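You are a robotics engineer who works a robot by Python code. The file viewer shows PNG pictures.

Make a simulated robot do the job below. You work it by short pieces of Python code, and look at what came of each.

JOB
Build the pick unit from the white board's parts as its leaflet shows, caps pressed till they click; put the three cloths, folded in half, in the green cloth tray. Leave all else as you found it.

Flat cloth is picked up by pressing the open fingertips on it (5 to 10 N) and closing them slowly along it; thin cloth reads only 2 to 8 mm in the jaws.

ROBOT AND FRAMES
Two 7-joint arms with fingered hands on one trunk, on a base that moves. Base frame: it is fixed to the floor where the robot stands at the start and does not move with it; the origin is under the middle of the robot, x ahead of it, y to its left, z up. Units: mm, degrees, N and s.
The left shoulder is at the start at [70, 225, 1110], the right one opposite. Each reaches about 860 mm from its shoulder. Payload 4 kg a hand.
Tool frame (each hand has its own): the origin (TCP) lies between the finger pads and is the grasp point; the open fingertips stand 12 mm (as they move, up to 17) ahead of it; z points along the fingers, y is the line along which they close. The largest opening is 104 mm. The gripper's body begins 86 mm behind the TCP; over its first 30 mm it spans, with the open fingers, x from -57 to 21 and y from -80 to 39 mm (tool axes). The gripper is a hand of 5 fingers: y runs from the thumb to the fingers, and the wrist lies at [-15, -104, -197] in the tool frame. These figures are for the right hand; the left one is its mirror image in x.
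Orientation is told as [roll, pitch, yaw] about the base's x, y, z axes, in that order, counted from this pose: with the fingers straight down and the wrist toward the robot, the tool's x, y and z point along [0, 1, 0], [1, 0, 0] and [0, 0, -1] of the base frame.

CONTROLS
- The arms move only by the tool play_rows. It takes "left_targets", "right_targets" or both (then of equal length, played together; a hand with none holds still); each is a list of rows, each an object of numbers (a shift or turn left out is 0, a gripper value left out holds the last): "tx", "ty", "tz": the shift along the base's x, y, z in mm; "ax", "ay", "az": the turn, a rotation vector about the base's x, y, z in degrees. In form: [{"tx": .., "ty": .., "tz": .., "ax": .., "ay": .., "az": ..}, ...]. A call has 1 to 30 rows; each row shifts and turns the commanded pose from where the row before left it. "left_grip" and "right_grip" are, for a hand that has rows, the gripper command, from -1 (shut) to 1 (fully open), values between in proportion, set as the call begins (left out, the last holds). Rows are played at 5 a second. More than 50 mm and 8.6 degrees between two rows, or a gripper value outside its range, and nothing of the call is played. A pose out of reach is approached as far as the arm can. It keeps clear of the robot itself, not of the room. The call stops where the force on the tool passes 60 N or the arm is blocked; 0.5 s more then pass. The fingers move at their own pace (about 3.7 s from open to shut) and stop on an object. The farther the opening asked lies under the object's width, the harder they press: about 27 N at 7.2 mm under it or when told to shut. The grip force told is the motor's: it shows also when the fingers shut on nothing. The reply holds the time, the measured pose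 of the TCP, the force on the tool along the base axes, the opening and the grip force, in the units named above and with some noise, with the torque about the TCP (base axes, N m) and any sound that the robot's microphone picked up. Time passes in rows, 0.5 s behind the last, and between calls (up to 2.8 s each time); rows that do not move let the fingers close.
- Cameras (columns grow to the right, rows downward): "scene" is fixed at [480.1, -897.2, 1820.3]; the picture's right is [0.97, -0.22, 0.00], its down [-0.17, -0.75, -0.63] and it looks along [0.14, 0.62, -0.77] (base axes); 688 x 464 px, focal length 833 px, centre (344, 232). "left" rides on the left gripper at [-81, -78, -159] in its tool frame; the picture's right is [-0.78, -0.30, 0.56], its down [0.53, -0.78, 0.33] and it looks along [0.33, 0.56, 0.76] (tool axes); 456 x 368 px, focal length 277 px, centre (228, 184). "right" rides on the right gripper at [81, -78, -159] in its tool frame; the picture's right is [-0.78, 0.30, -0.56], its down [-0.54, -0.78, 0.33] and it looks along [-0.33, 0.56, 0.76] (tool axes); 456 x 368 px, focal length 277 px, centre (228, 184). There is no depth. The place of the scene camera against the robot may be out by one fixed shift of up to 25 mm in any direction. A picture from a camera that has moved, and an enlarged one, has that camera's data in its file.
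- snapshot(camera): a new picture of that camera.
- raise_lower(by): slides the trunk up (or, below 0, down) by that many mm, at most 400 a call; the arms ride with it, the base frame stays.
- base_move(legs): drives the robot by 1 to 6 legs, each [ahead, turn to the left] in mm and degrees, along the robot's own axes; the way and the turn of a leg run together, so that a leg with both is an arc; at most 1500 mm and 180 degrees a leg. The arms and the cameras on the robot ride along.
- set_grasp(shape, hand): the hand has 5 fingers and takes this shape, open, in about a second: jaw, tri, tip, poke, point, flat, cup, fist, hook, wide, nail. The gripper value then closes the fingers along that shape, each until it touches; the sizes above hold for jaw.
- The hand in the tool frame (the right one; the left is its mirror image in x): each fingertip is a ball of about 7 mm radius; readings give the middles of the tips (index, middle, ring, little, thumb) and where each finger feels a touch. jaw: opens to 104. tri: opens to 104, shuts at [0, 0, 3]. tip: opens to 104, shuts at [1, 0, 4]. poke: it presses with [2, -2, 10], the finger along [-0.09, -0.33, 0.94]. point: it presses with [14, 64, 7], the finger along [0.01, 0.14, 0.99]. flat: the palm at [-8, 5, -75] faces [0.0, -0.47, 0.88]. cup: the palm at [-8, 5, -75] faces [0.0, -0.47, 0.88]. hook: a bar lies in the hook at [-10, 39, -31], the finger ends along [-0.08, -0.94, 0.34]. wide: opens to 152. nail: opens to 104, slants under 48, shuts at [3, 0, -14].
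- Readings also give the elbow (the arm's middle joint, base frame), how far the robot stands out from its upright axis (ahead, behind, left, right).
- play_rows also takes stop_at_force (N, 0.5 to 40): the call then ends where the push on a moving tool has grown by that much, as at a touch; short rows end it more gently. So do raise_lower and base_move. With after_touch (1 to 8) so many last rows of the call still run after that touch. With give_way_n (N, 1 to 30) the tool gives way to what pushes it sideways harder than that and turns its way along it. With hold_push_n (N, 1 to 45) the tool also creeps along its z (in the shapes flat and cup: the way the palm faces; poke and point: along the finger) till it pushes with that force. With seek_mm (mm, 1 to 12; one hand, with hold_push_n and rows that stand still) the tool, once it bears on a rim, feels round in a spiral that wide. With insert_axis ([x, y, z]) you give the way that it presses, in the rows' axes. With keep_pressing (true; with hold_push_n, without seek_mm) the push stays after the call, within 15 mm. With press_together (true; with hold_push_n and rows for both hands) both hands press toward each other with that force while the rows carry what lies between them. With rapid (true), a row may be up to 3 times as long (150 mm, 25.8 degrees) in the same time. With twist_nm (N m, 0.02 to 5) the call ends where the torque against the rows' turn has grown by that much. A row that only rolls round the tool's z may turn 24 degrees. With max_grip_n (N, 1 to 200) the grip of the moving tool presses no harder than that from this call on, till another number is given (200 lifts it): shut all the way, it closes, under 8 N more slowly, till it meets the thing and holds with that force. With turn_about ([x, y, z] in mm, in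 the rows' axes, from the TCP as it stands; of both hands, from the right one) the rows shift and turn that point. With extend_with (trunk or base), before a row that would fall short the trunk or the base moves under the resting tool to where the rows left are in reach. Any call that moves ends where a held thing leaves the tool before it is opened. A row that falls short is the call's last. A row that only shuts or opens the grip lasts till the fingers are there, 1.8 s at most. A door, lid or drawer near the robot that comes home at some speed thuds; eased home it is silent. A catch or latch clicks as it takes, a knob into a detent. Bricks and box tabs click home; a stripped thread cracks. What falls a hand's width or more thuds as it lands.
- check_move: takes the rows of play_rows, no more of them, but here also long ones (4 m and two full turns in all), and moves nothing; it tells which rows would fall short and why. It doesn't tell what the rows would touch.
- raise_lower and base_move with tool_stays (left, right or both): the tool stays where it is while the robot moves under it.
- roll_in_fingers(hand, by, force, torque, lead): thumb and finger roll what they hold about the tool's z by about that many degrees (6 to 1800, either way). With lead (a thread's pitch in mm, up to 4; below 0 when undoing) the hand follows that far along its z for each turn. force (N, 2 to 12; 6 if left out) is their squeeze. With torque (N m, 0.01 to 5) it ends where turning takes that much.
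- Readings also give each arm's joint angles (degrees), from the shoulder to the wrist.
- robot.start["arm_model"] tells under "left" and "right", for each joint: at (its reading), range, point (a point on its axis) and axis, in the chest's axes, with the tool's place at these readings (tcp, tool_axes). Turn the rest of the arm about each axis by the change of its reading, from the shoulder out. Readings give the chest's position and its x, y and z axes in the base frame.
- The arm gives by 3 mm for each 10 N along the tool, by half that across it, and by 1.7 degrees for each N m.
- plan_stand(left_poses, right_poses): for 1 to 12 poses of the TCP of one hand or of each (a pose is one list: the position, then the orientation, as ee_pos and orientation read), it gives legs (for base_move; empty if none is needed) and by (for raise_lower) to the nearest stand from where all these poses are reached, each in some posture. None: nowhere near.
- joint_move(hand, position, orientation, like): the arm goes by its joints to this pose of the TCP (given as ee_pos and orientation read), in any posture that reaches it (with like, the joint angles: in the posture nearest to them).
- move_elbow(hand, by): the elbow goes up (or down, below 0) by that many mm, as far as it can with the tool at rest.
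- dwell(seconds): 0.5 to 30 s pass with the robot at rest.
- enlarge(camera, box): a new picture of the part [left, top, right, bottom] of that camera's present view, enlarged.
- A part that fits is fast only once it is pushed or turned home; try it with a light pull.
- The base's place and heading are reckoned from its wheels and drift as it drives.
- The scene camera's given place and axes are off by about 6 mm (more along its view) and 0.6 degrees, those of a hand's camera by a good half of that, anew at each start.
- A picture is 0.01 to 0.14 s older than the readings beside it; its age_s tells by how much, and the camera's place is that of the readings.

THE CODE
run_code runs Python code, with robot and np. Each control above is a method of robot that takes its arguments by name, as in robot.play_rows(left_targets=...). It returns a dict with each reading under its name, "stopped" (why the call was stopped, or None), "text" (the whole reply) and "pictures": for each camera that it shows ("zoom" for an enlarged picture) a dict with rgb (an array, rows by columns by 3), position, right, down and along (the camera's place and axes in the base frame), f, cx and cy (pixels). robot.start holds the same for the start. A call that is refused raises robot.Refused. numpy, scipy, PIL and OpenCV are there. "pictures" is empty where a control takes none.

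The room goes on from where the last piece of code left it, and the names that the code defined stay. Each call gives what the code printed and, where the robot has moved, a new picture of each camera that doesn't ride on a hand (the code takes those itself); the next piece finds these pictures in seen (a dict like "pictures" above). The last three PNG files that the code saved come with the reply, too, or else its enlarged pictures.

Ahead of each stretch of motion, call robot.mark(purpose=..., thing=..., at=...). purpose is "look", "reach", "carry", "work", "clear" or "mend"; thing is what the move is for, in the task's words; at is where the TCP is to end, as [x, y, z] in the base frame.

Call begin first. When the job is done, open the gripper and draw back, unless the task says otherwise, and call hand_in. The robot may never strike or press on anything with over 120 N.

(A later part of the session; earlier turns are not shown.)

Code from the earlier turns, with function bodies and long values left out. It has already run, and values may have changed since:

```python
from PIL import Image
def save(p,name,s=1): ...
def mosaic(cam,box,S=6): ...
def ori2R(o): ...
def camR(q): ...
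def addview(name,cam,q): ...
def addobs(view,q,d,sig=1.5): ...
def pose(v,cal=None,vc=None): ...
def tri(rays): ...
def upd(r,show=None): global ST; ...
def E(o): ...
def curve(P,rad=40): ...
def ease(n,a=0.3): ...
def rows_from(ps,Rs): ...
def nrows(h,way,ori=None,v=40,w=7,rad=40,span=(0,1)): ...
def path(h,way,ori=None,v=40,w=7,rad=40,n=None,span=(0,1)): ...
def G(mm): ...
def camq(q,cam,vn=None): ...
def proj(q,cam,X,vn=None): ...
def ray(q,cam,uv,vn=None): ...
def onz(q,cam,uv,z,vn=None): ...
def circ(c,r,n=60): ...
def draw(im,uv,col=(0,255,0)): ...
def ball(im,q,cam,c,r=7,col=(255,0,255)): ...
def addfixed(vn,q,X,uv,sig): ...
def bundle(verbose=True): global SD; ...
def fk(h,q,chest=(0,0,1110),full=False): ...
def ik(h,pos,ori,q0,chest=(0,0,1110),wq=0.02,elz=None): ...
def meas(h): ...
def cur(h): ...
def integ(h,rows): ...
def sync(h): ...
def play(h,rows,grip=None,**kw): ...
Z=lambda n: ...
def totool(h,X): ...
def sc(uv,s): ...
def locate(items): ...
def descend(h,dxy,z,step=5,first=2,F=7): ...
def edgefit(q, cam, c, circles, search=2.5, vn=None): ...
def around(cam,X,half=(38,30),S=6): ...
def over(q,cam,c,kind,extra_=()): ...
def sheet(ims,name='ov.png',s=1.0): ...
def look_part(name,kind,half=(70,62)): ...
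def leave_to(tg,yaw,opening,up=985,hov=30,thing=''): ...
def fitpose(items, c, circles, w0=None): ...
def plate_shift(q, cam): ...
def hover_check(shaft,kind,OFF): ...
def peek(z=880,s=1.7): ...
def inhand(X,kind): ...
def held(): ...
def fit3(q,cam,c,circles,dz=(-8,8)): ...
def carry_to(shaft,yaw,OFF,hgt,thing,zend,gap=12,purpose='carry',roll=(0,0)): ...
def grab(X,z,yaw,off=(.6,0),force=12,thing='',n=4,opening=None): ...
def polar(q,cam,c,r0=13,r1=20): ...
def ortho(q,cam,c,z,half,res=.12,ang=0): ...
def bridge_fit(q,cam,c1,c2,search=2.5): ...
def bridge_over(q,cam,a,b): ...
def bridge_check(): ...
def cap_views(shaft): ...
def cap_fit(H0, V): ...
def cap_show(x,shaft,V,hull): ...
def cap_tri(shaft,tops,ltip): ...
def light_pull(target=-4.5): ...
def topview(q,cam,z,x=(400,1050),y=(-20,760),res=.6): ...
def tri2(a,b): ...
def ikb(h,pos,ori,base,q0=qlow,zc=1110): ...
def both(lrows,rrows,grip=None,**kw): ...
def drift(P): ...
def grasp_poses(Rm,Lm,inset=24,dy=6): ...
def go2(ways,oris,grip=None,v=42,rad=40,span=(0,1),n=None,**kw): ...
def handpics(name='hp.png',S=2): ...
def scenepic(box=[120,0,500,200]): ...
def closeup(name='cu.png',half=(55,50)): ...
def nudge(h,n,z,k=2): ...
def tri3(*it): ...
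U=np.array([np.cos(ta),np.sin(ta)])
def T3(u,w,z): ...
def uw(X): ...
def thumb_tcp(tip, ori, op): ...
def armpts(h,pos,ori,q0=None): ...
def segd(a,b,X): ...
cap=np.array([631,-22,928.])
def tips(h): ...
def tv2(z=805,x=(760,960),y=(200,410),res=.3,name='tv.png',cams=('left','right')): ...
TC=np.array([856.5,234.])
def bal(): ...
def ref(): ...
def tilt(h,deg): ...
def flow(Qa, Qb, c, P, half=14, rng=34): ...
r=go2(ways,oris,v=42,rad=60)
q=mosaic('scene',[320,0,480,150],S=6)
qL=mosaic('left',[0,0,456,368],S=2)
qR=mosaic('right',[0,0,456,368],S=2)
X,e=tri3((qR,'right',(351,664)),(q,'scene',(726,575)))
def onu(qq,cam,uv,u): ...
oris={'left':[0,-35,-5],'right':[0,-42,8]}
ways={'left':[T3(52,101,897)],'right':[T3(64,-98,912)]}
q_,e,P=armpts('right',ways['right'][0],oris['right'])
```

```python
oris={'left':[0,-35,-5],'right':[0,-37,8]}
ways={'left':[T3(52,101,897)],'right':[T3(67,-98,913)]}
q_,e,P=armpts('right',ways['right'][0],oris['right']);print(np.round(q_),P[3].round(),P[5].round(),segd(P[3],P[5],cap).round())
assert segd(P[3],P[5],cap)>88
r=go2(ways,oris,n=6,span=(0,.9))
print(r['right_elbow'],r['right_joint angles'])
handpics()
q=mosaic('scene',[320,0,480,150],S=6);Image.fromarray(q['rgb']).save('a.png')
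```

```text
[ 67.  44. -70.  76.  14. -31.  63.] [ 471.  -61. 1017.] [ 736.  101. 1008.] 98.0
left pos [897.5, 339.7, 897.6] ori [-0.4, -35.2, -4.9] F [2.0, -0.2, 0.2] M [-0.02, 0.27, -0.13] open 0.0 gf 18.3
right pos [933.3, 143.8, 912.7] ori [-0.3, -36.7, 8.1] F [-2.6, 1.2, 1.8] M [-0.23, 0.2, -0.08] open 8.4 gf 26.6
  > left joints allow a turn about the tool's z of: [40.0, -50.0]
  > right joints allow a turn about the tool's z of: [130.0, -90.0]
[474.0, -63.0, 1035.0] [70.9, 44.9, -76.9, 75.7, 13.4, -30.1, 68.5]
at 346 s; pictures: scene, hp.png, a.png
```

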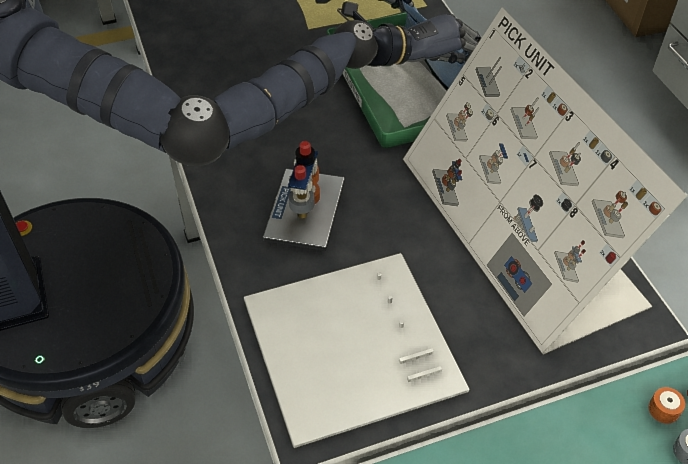

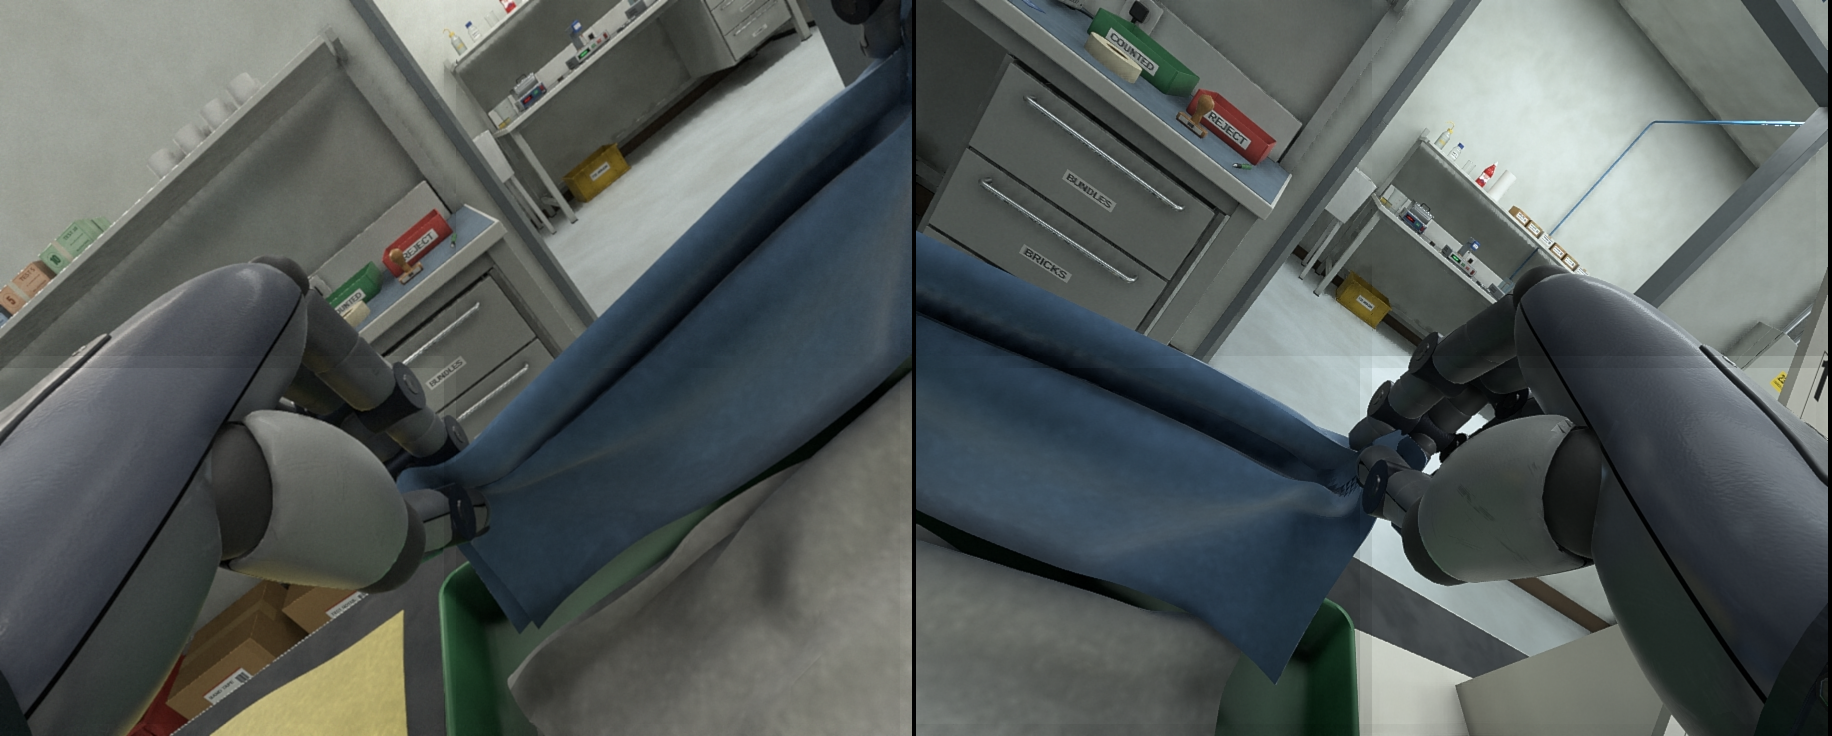

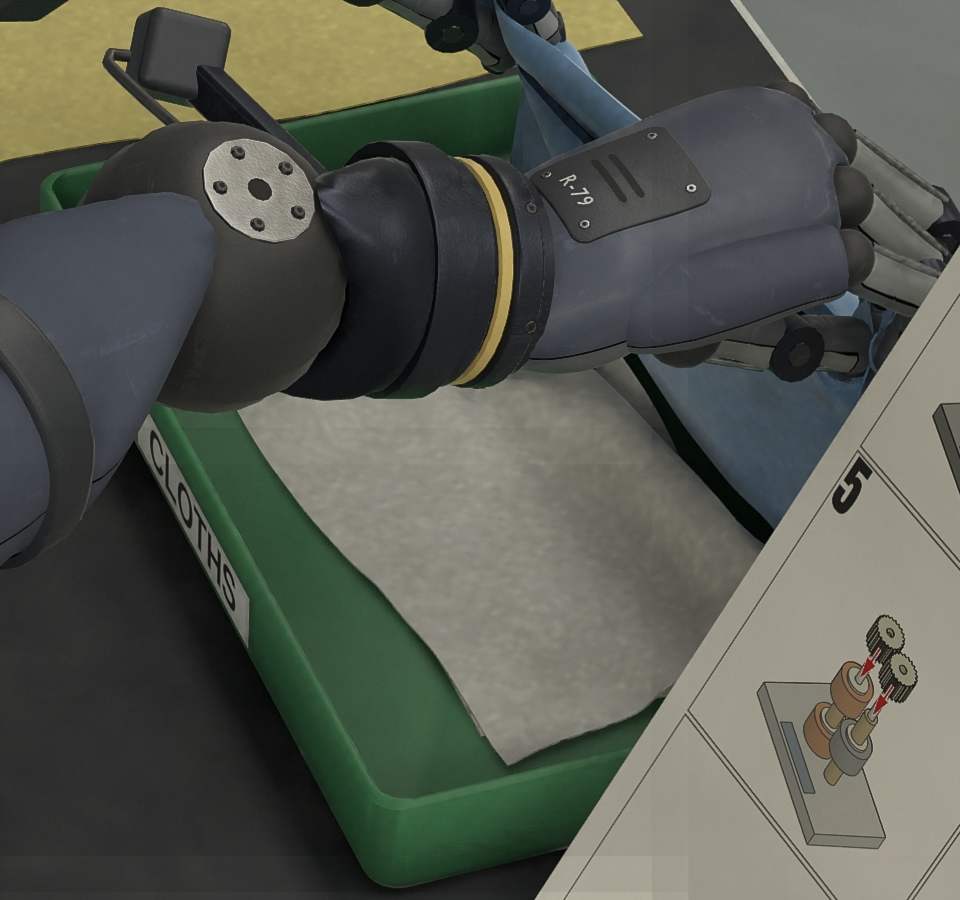

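```python
ways={'left':[T3(46,101,882),T3(16,101,856),T3(-16,101,834)],'right':[T3(60,-98,897),T3(20,-98,866),T3(-28,-98,834)]}
oris={'left':[0,-35,-5],'right':[0,-23,8]}
for h in ways:
    q_,e,P=armpts(h,ways[h][-1],oris[h]);print(h,np.round(q_),P[3].round(),P[5].round(),segd(P[3],P[5],cap).round())
q_,e,P=armpts('right',T3(5,-98,856),[0,-28,8]);print(segd(P[3],P[5],cap).round())
r=go2(ways,oris,n=11,rad=25,span=(.1,.85))
print(r['right_elbow'],r['right_joint angles'],tips('left'),tips('right'))
handpics()
q=mosaic('scene',[280,0,480,190],S=5);Image.fromarray(q['rgb']).save('a.png')
```

```text
left [ 66.   7. -86.  73.  -6. -56.  85.] [467. 625. 975.] [633. 365. 936.] 387.0
right [ 68.  54. -82.  92.  23. -39.  67.] [ 438. -104. 1032.] [670.  95. 975.] 91.0
91.0
left pos [829.8, 333.4, 833.6] ori [0.2, -35.3, -5.2] F [0.8, -0.2, -0.9] M [-0.02, -0.02, -0.02] open 0.0 gf 17.8
right pos [839.3, 133.2, 834.1] ori [-0.2, -22.8, 7.9] F [0.1, 1.5, 0.8] M [-0.03, 0.18, -0.01] open 8.0 gf 27.1
  > left joints allow a turn about the tool's z of: [120.0, -60.0]
  > right joints allow a turn about the tool's z of: [170.0, -30.0]
[438.0, -103.0, 1033.0] [67.7, 53.8, -82.2, 91.7, 22.6, -39.6, 66.8] [[832.1 329.3 831.1]
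 [831.9 345.1 829.9]
 [832.9 359.4 834.2]
 [827.7 376.7 844.5]
 [822.5 336.1 823.6]] [[852.8 139.9 834.9]
 [851.2 123.  836.5]
 [850.2 106.3 836.5]
 [877.1  95.  860.4]
 [841.3 133.1 836.8]]
at 355 s; pictures: scene, hp.png, a.png
```

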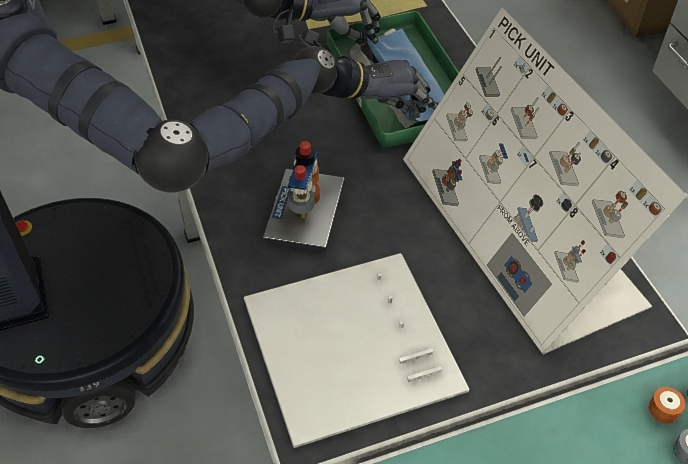

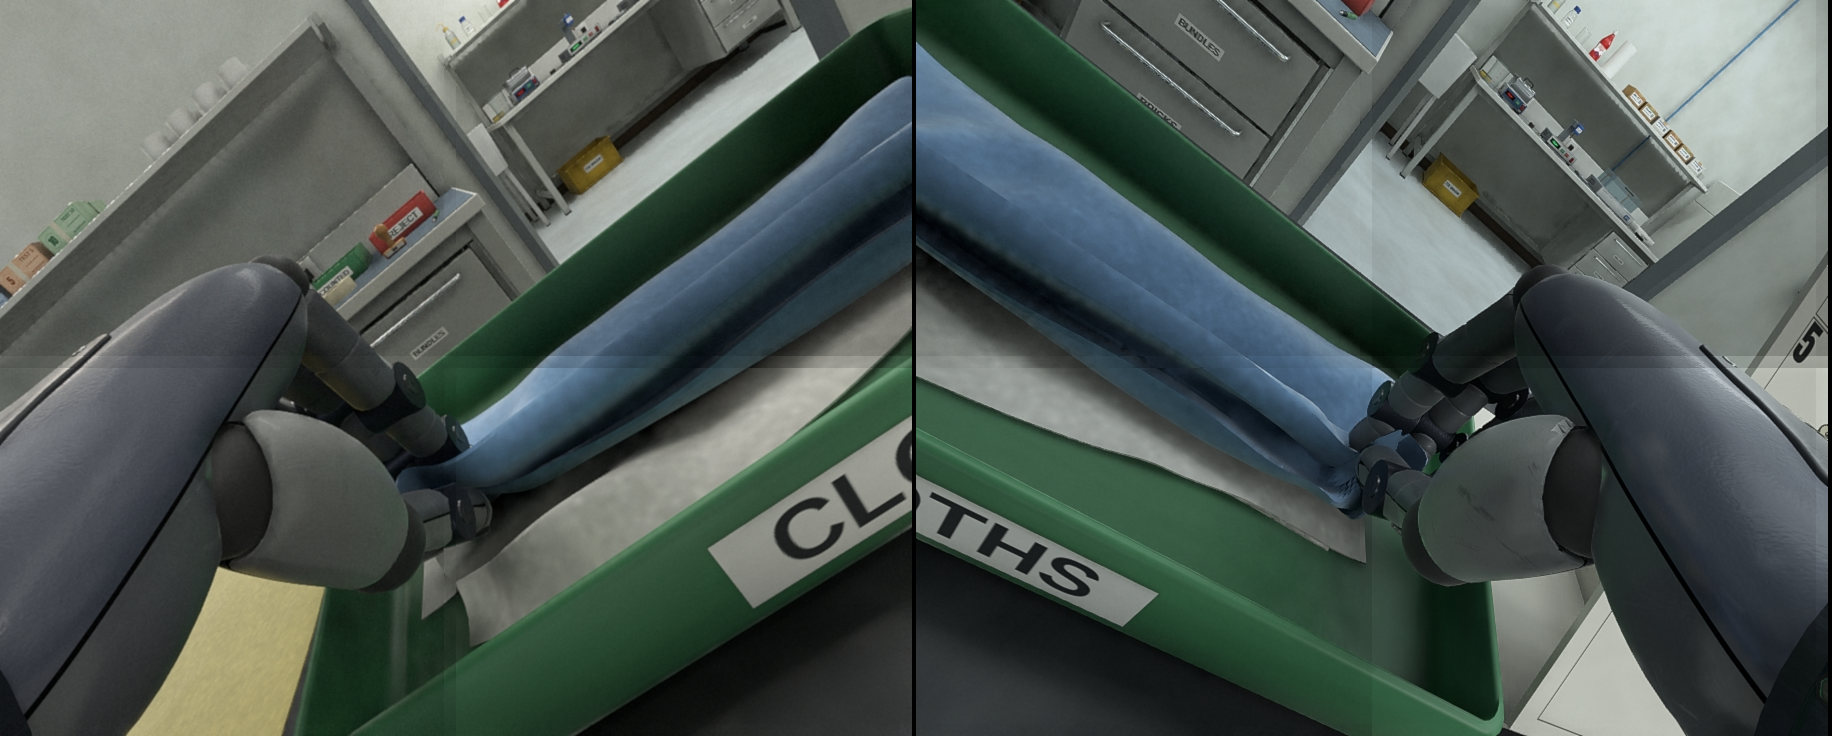

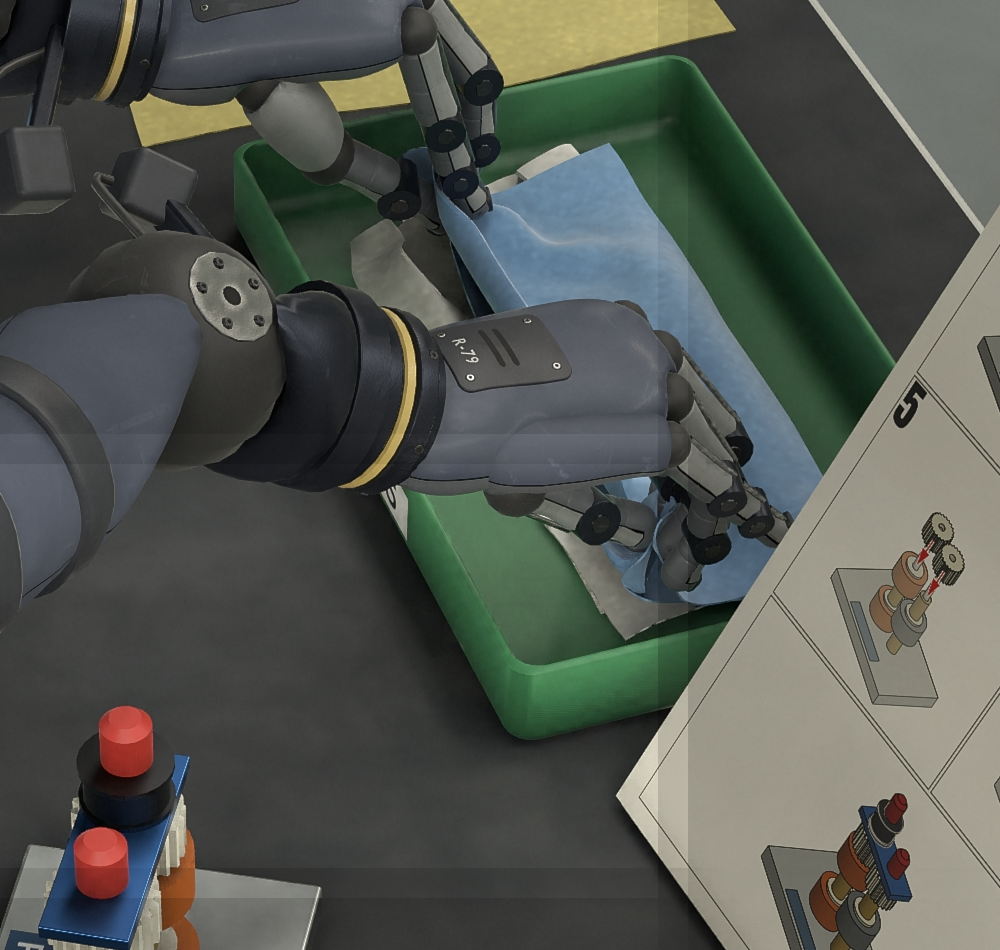

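```python
robot.mark(purpose='clear',thing='blue cloth',at=[828,132,900])
def st(du,dz): return dict(tx=float(U[0]*du),ty=float(U[1]*du),tz=float(dz))
L=[st(0,2),st(0,3),st(-2,2),st(-4,2),st(-6,3),st(-6,6),st(-3,12),st(0,16),st(0,14),st(0,6)]
R=[st(0,0),st(0,1),st(-1,1),st(-3,1),st(-4,3),st(-4,6),st(-2,12),st(0,18),st(0,16),st(0,8)]
print(robot.check_move(left_targets=L,right_targets=R)['text'][:60])
r=both(L,R,G(28))
handpics()
q=mosaic('scene',[280,0,480,190],S=5);Image.fromarray(q['rgb']).save('a.png')
```

```text
every row is in reach
left fingertips at the last pose, as n
left pos [808.9, 331.4, 900.2] ori [0.2, -35.3, -5.2] F [1.5, 0.0, -1.3] M [-0.01, 0.03, -0.14] open 29.3 gf 0.1
right pos [825.1, 132.3, 900.6] ori [-0.3, -22.8, 8.0] F [0.5, 1.4, 0.7] M [-0.25, 0.21, -0.35] open 27.7 gf 0.1
  > left joints allow a turn about the tool's z of: [70.0, -70.0]
  > right joints allow a turn about the tool's z of: [150.0, -20.0]
at 358 s; pictures: scene, hp.png, a.png
```

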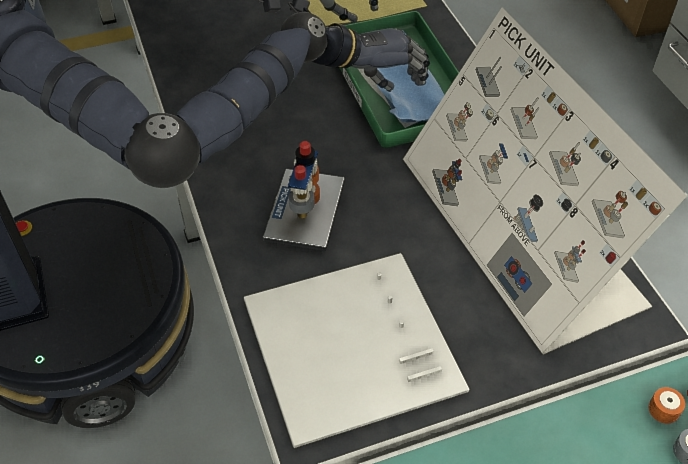

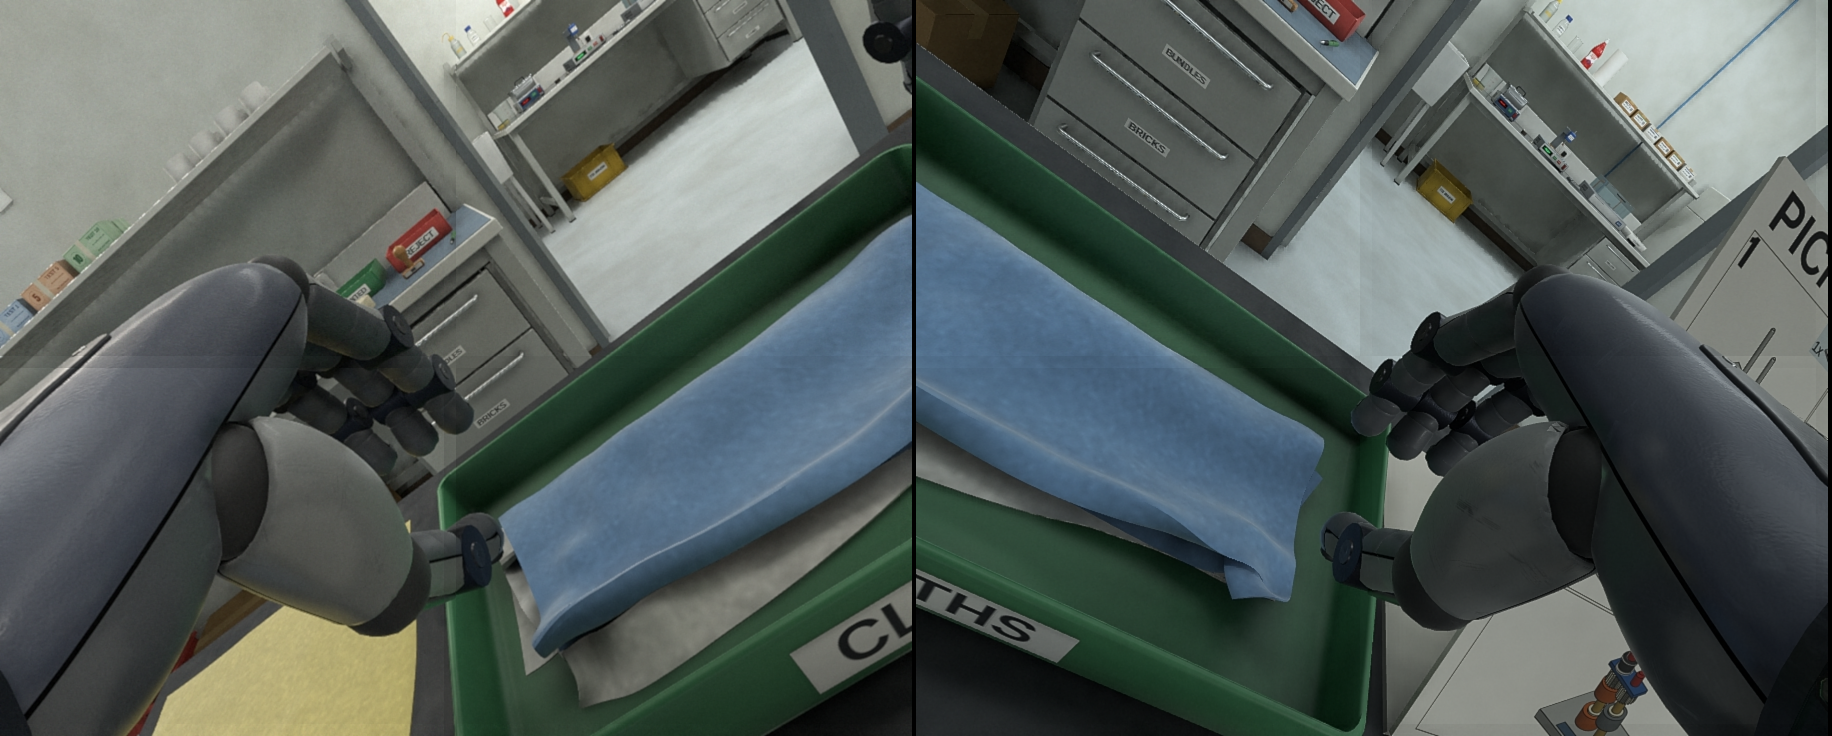

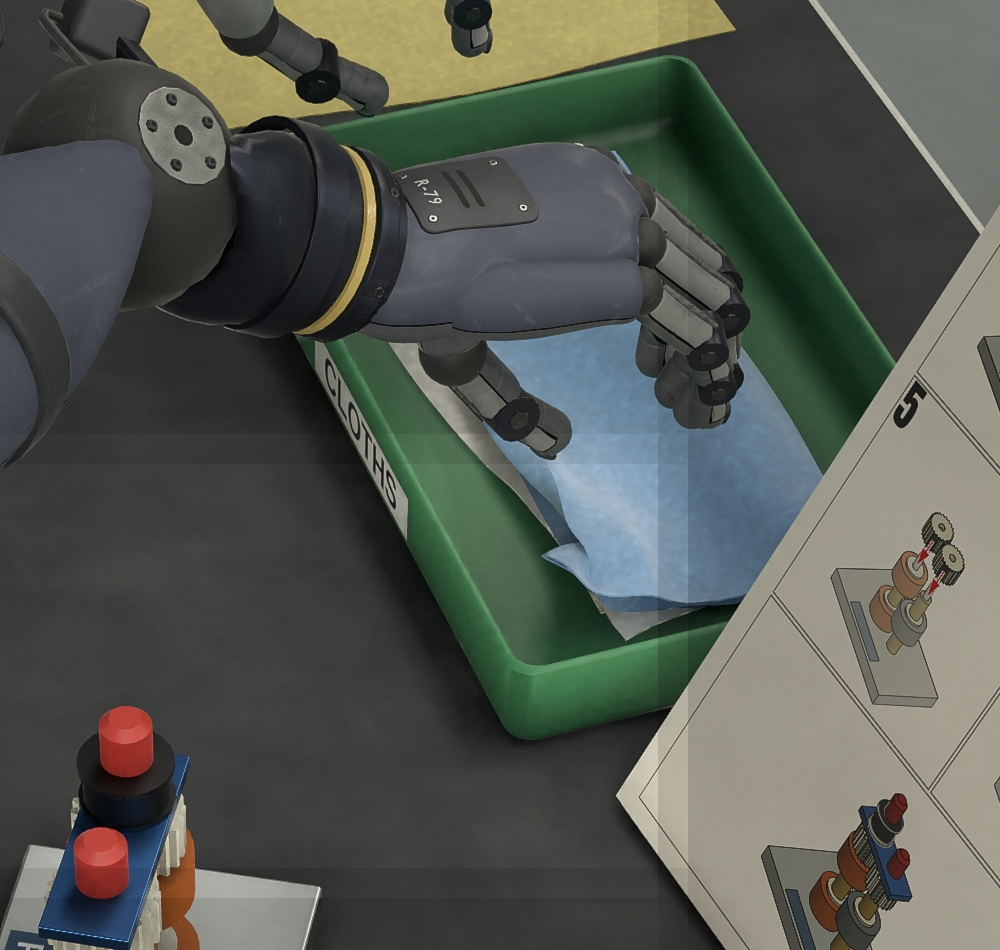

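```python
qL=mosaic('left',[0,0,456,368],S=2);qR=mosaic('right',[0,0,456,368],S=2)
X,e=tri3((qR,'right',(1233-916,598)),(q,'scene',(541,556)));print('fold right end',X,uw(X),e)
tv2(z=828,x=(740,980),y=(70,410),res=.55,cams=('left','right','scene'))
sheet([mosaic('left',[225,235,335,360],S=6)['rgb'],mosaic('right',[110,200,230,325],S=6)['rgb']],'b.png')
```

```text
fold right end [806. 136. 829.] [-60.9 -91.9] [0.2, 0.2]
at 358 s; pictures: tv.png, b.png
```

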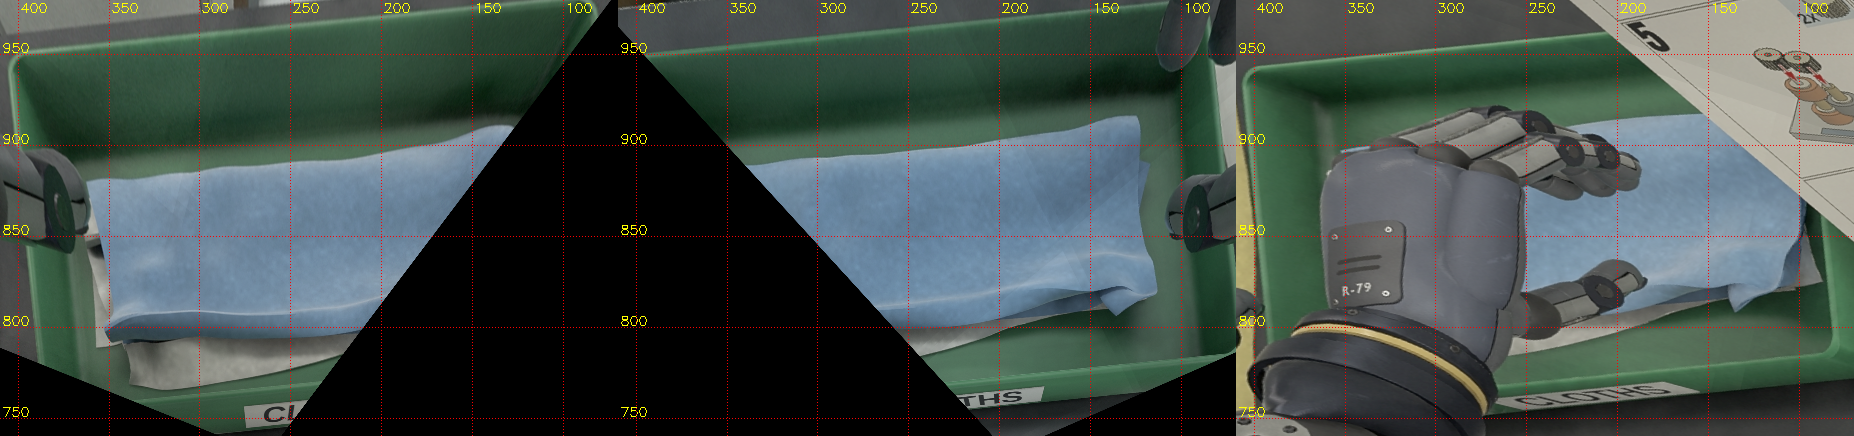

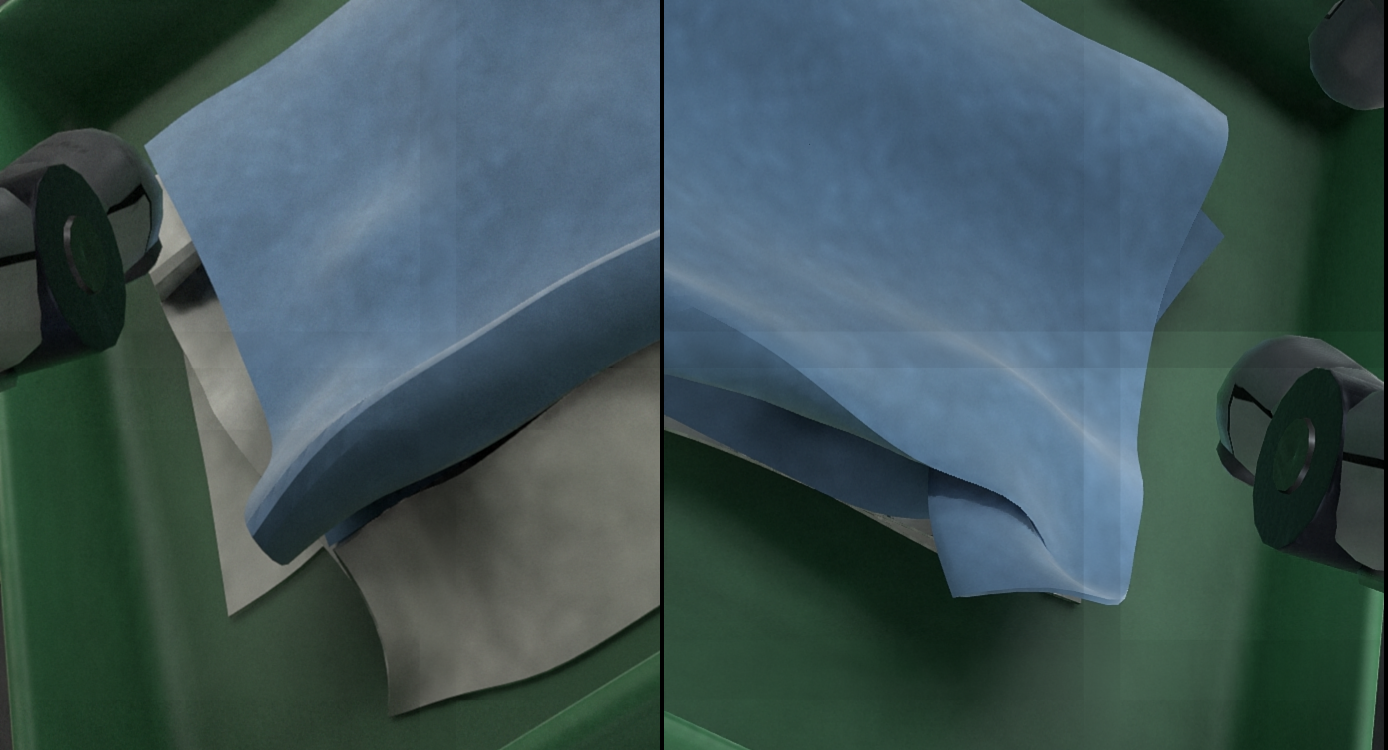

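```python
robot.mark(purpose='reach',thing='yellow cloth',at=[851,460,813])
pl,_=cur('left');pr,_=cur('right')
ways={'left':[pl+[8,10,35],[835,430,950]],'right':[pr+[15,10,40],[872,205,955]]}
oris={'left':[0,-3,-2],'right':[0,2,11]}
r=go2(ways,oris,G(35),v=35,rad=30)
handpics()
tv2(z=824,x=(740,980),y=(70,410),res=.55,cams=('left','right','scene'))
q=mosaic('scene',[320,0,480,150],S=6);Image.fromarray(q['rgb']).save('a.png')
```

```text
left pos [834.3, 429.5, 949.5] ori [0.0, -2.5, -1.9] F [1.2, -2.3, 0.4] M [0.3, 0.24, 0.22] open 34.6 gf 0.2
right pos [871.7, 205.4, 954.8] ori [0.5, 1.9, 11.3] F [1.6, 1.7, 0.7] M [-0.22, 0.11, -0.08] open 33.4 gf 0.2
  > left joints allow a turn about the tool's z of: [70.0, -60.0]
  > right joints allow a turn about the tool's z of: [80.0, -50.0]
at 360 s; pictures: scene, hp.png, tv.png, a.png
```

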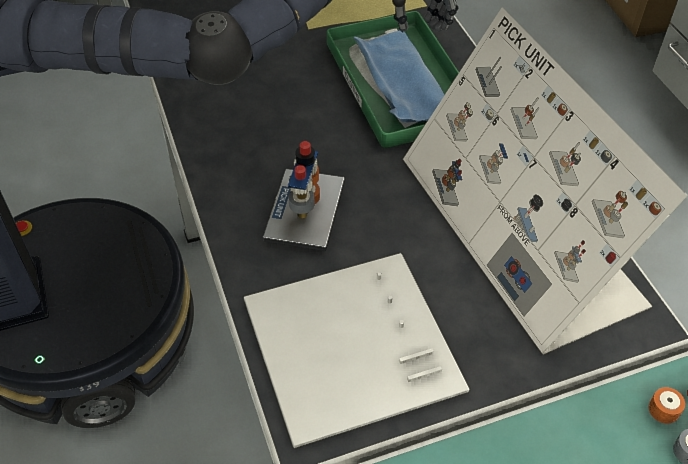

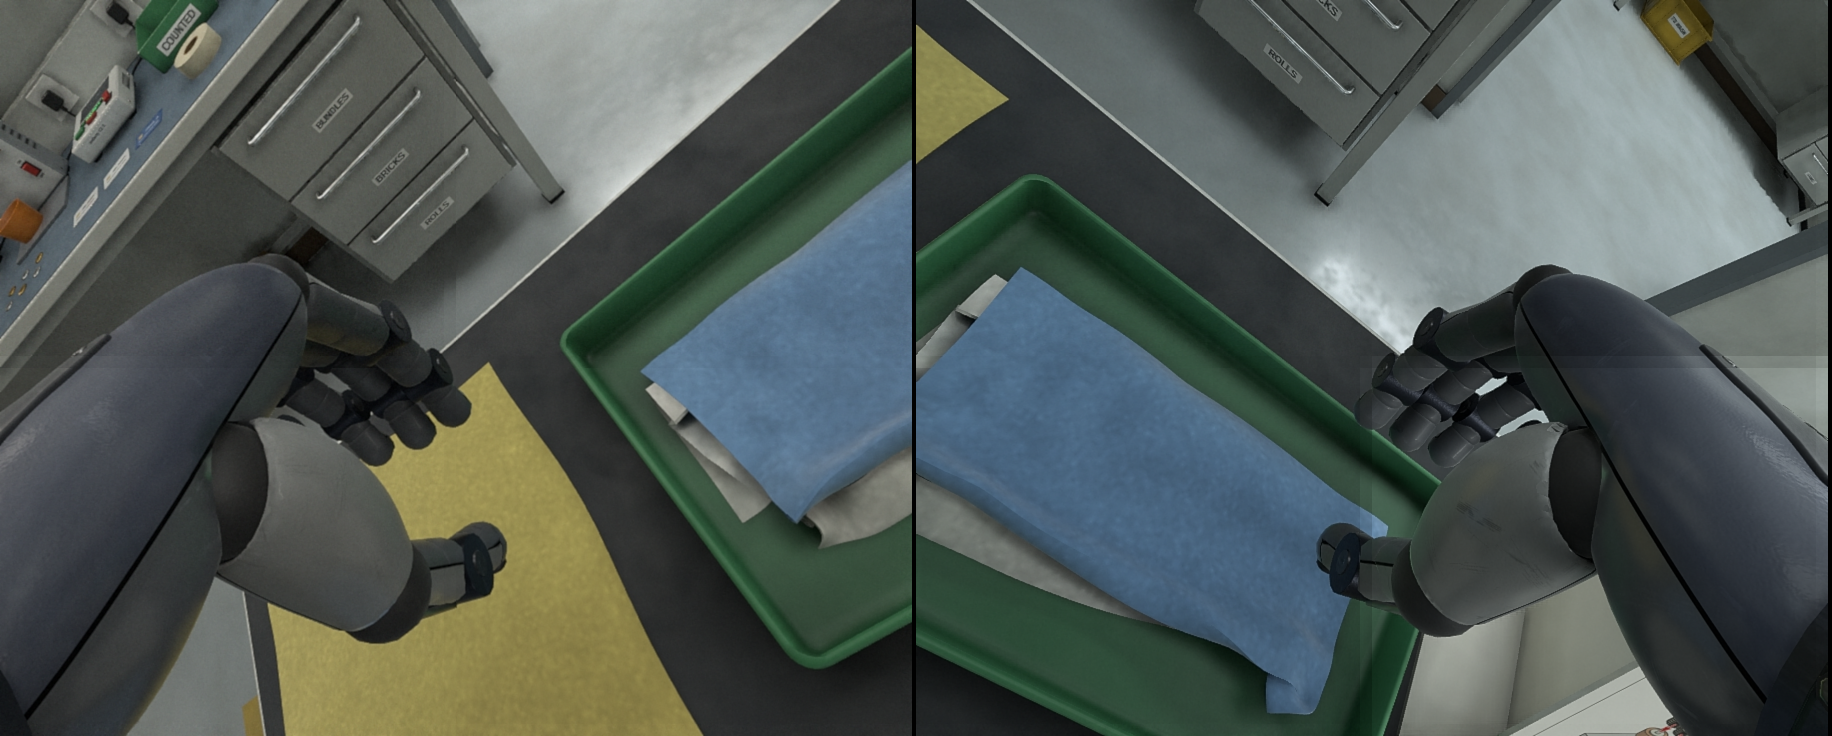

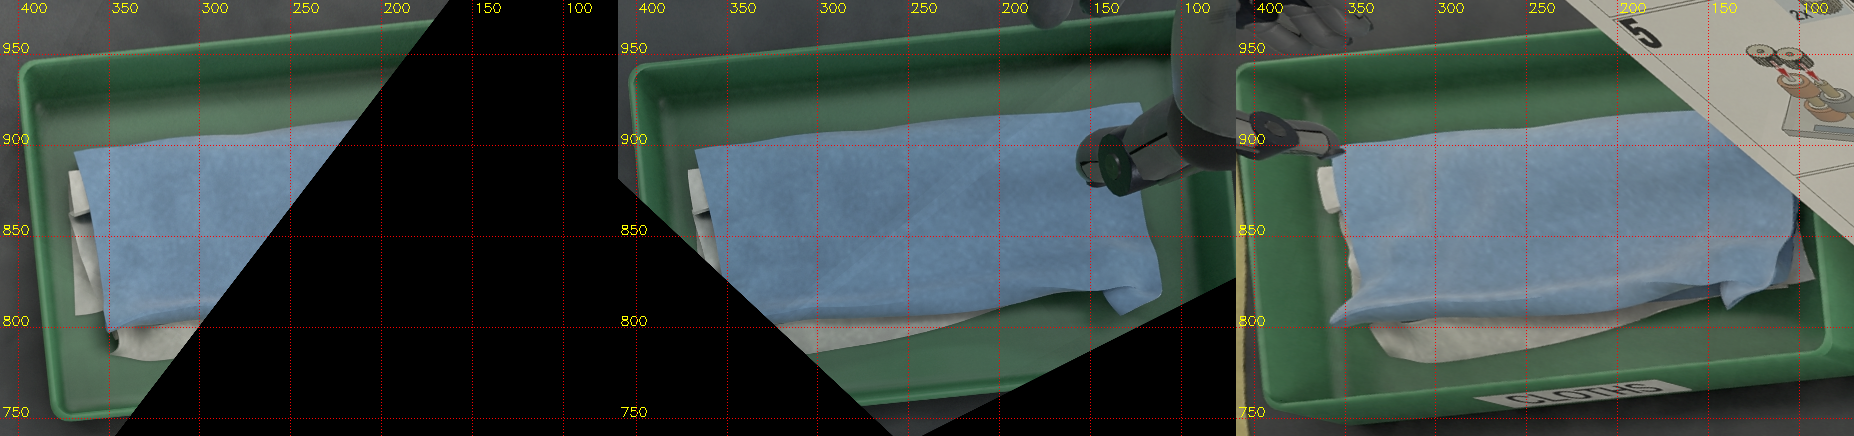

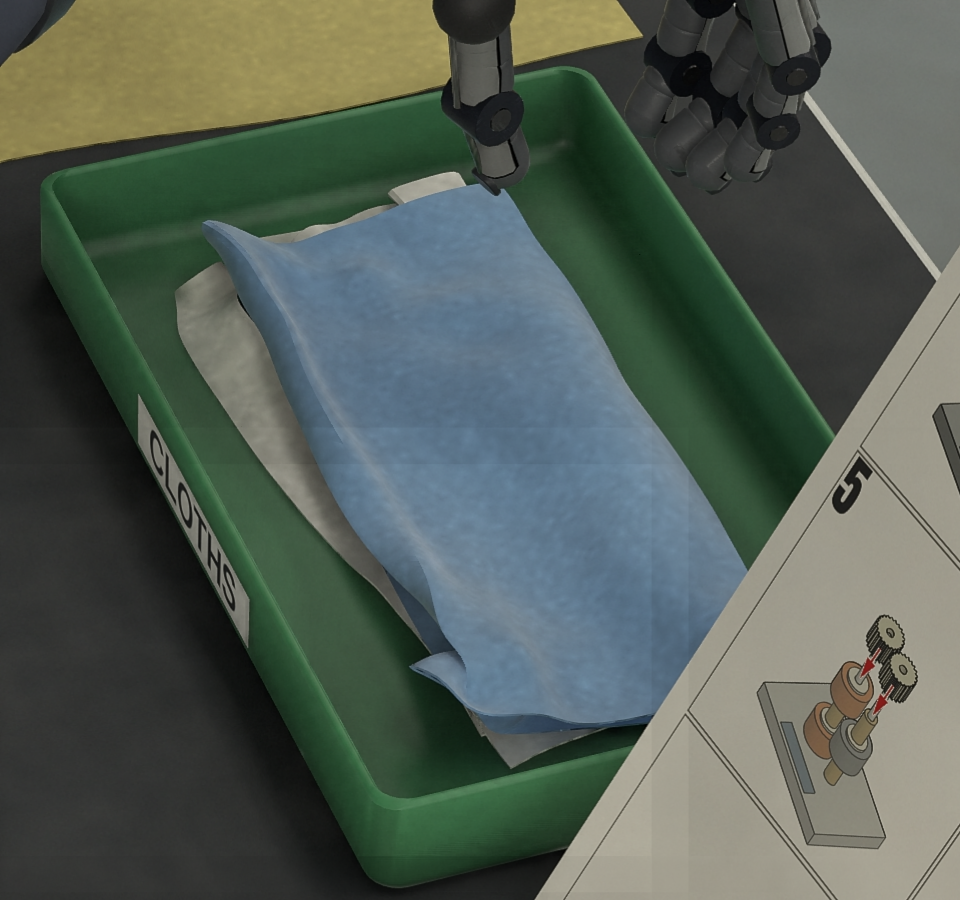

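```python
robot.mark(purpose='mend',thing='blue cloth: take it out to refold without the tuck',at=[818,138,826])
ways={'left':[[813,332,885],[812.5,330,826.5]],'right':[[820,142,890],[818,138,826]]}
oris={'left':[0,-3,-2],'right':[0,-3,13]}
for h in ways:
    q_,e,P=armpts(h,ways[h][-1],oris[h]);print(h,np.round(q_),P[3].round(),P[5].round(),segd(P[3],P[5],cap).round())
r=go2(ways,oris,v=32,rad=35)
print(tips('left'),tips('right'))
closeup(half=(60,55))
```

```text
left [ 74.  -2. -79.  57.  38. -65.  56.] [ 488.  578. 1023.] [ 698.  349. 1018.] 388.0
right [ 75.  50. -84.  84.  58. -49.  37.] [ 462.  -86. 1055.] [ 710.   98. 1017.] 116.0
left pos [813.0, 330.2, 827.0] ori [0.0, -3.0, -1.8] F [0.5, -0.3, -0.2] M [0.09, 0.2, 0.0] open 34.6 gf 0.1
right pos [818.2, 137.4, 826.5] ori [-0.2, -3.0, 12.6] F [1.9, -0.5, 3.5] M [0.22, 0.41, 0.06] open 33.1 gf 0.0
  > right_touch: [-, -, -, -, [1.0, -40.9, -11.1]]
  > left joints allow a turn about the tool's z of: [70.0, -40.0]
  > right joints allow a turn about the tool's z of: [130.0, -90.0]
[[837.3 323.2 824.5]
 [838.1 340.8 824. ]
 [840.1 358.1 828.5]
 [841.1 371.  842.4]
 [788.  331.1 823. ]] [[839.8 148.6 823.8]
 [845.3 131.6 823.7]
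 [847.4 116.3 827. ]
 [852.7 102.3 840.1]
 [793.9 131.4 822.1]]
at 362 s; pictures: scene, cu.png
```

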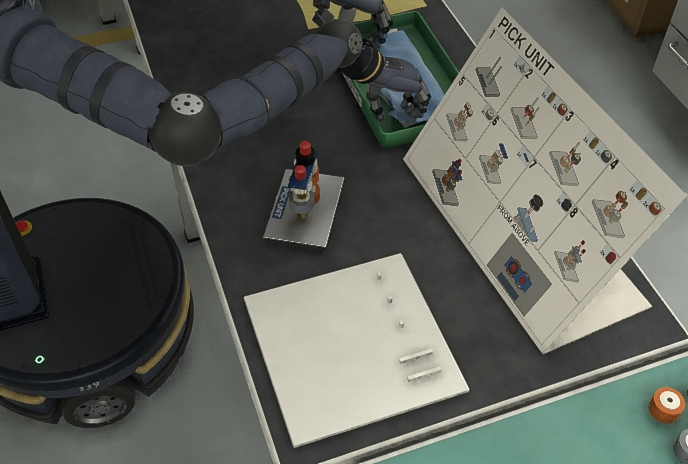

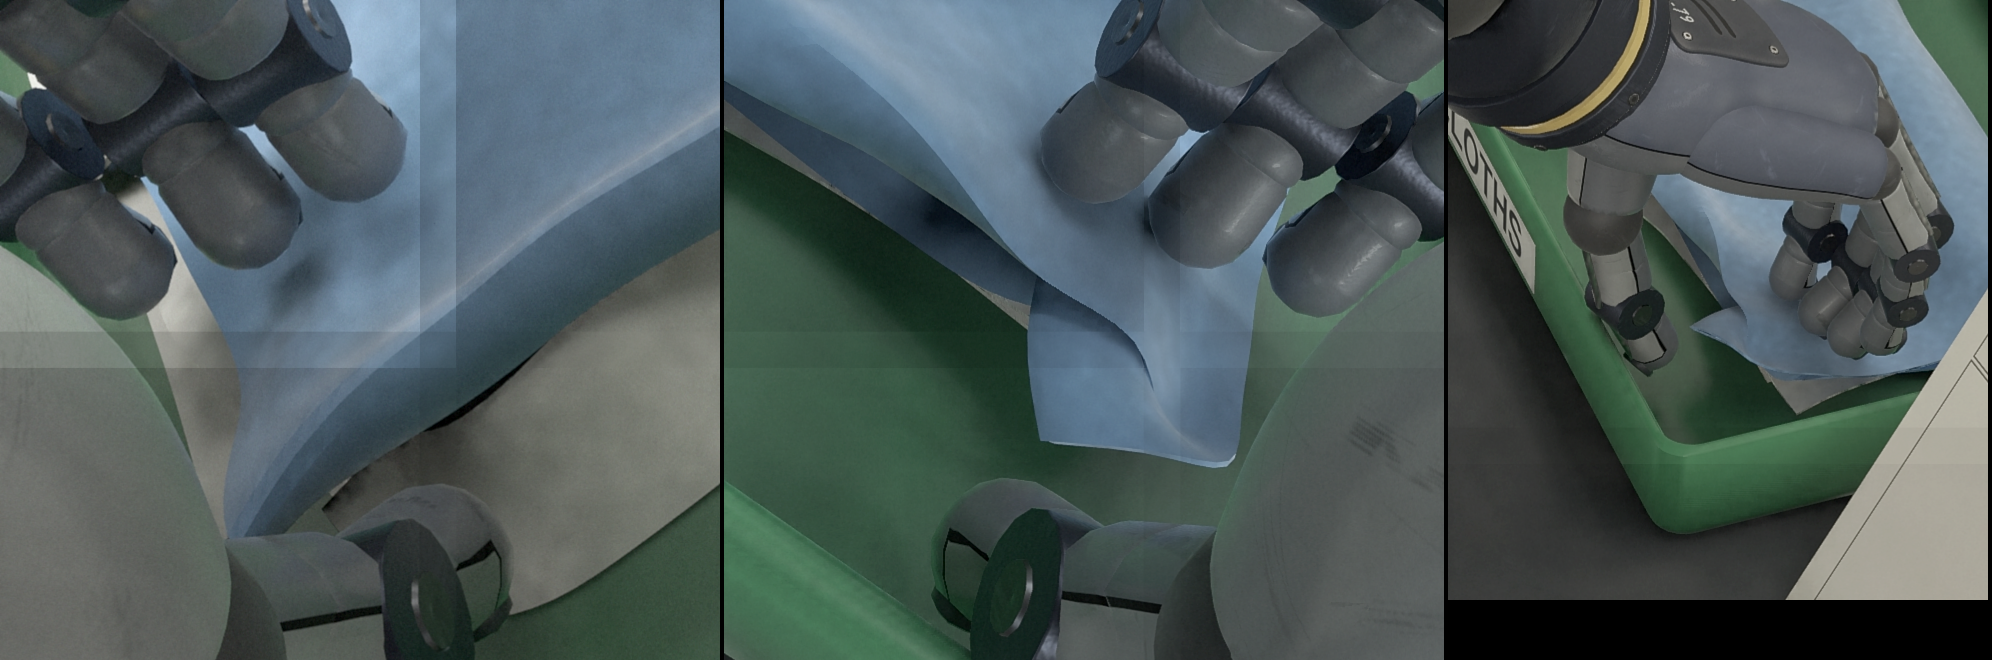

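```python
r=both([dict(tz=-1.5)]*2+Z(6),[dict(tx=1.5),dict(tx=1.5,tz=-1),dict(tz=-1)]+Z(5),-1,max_grip_n=18)
print(tips('left'),tips('right'))
closeup(half=(60,55))
```

```text
left pos [812.4, 329.9, 823.8] ori [0.0, -3.0, -1.8] F [0.7, -1.7, 0.3] M [0.24, 0.3, 0.09] open 0.0 gf 17.5
right pos [821.3, 137.5, 823.6] ori [-0.2, -3.0, 12.6] F [1.0, 1.3, 1.0] M [-0.21, 0.16, -0.1] open 0.0 gf 18.0
  > left_mean force: [0.71, -1.53, 0.21]
  > right_mean force: [0.91, 1.19, 1.01]
  > left joints allow a turn about the tool's z of: [70.0, -40.0]
  > right joints allow a turn about the tool's z of: [120.0, -80.0]
[[813.9 325.5 820.2]
 [813.2 339.6 819.9]
 [813.1 357.1 821.9]
 [814.8 372.6 835.7]
 [803.8 331.5 819.3]] [[823.2 143.1 820.8]
 [824.5 127.  819.4]
 [827.3 111.4 824.4]
 [831.9  95.1 835.9]
 [816.7 133.8 820.5]]
at 364 s; pictures: scene, cu.png
```

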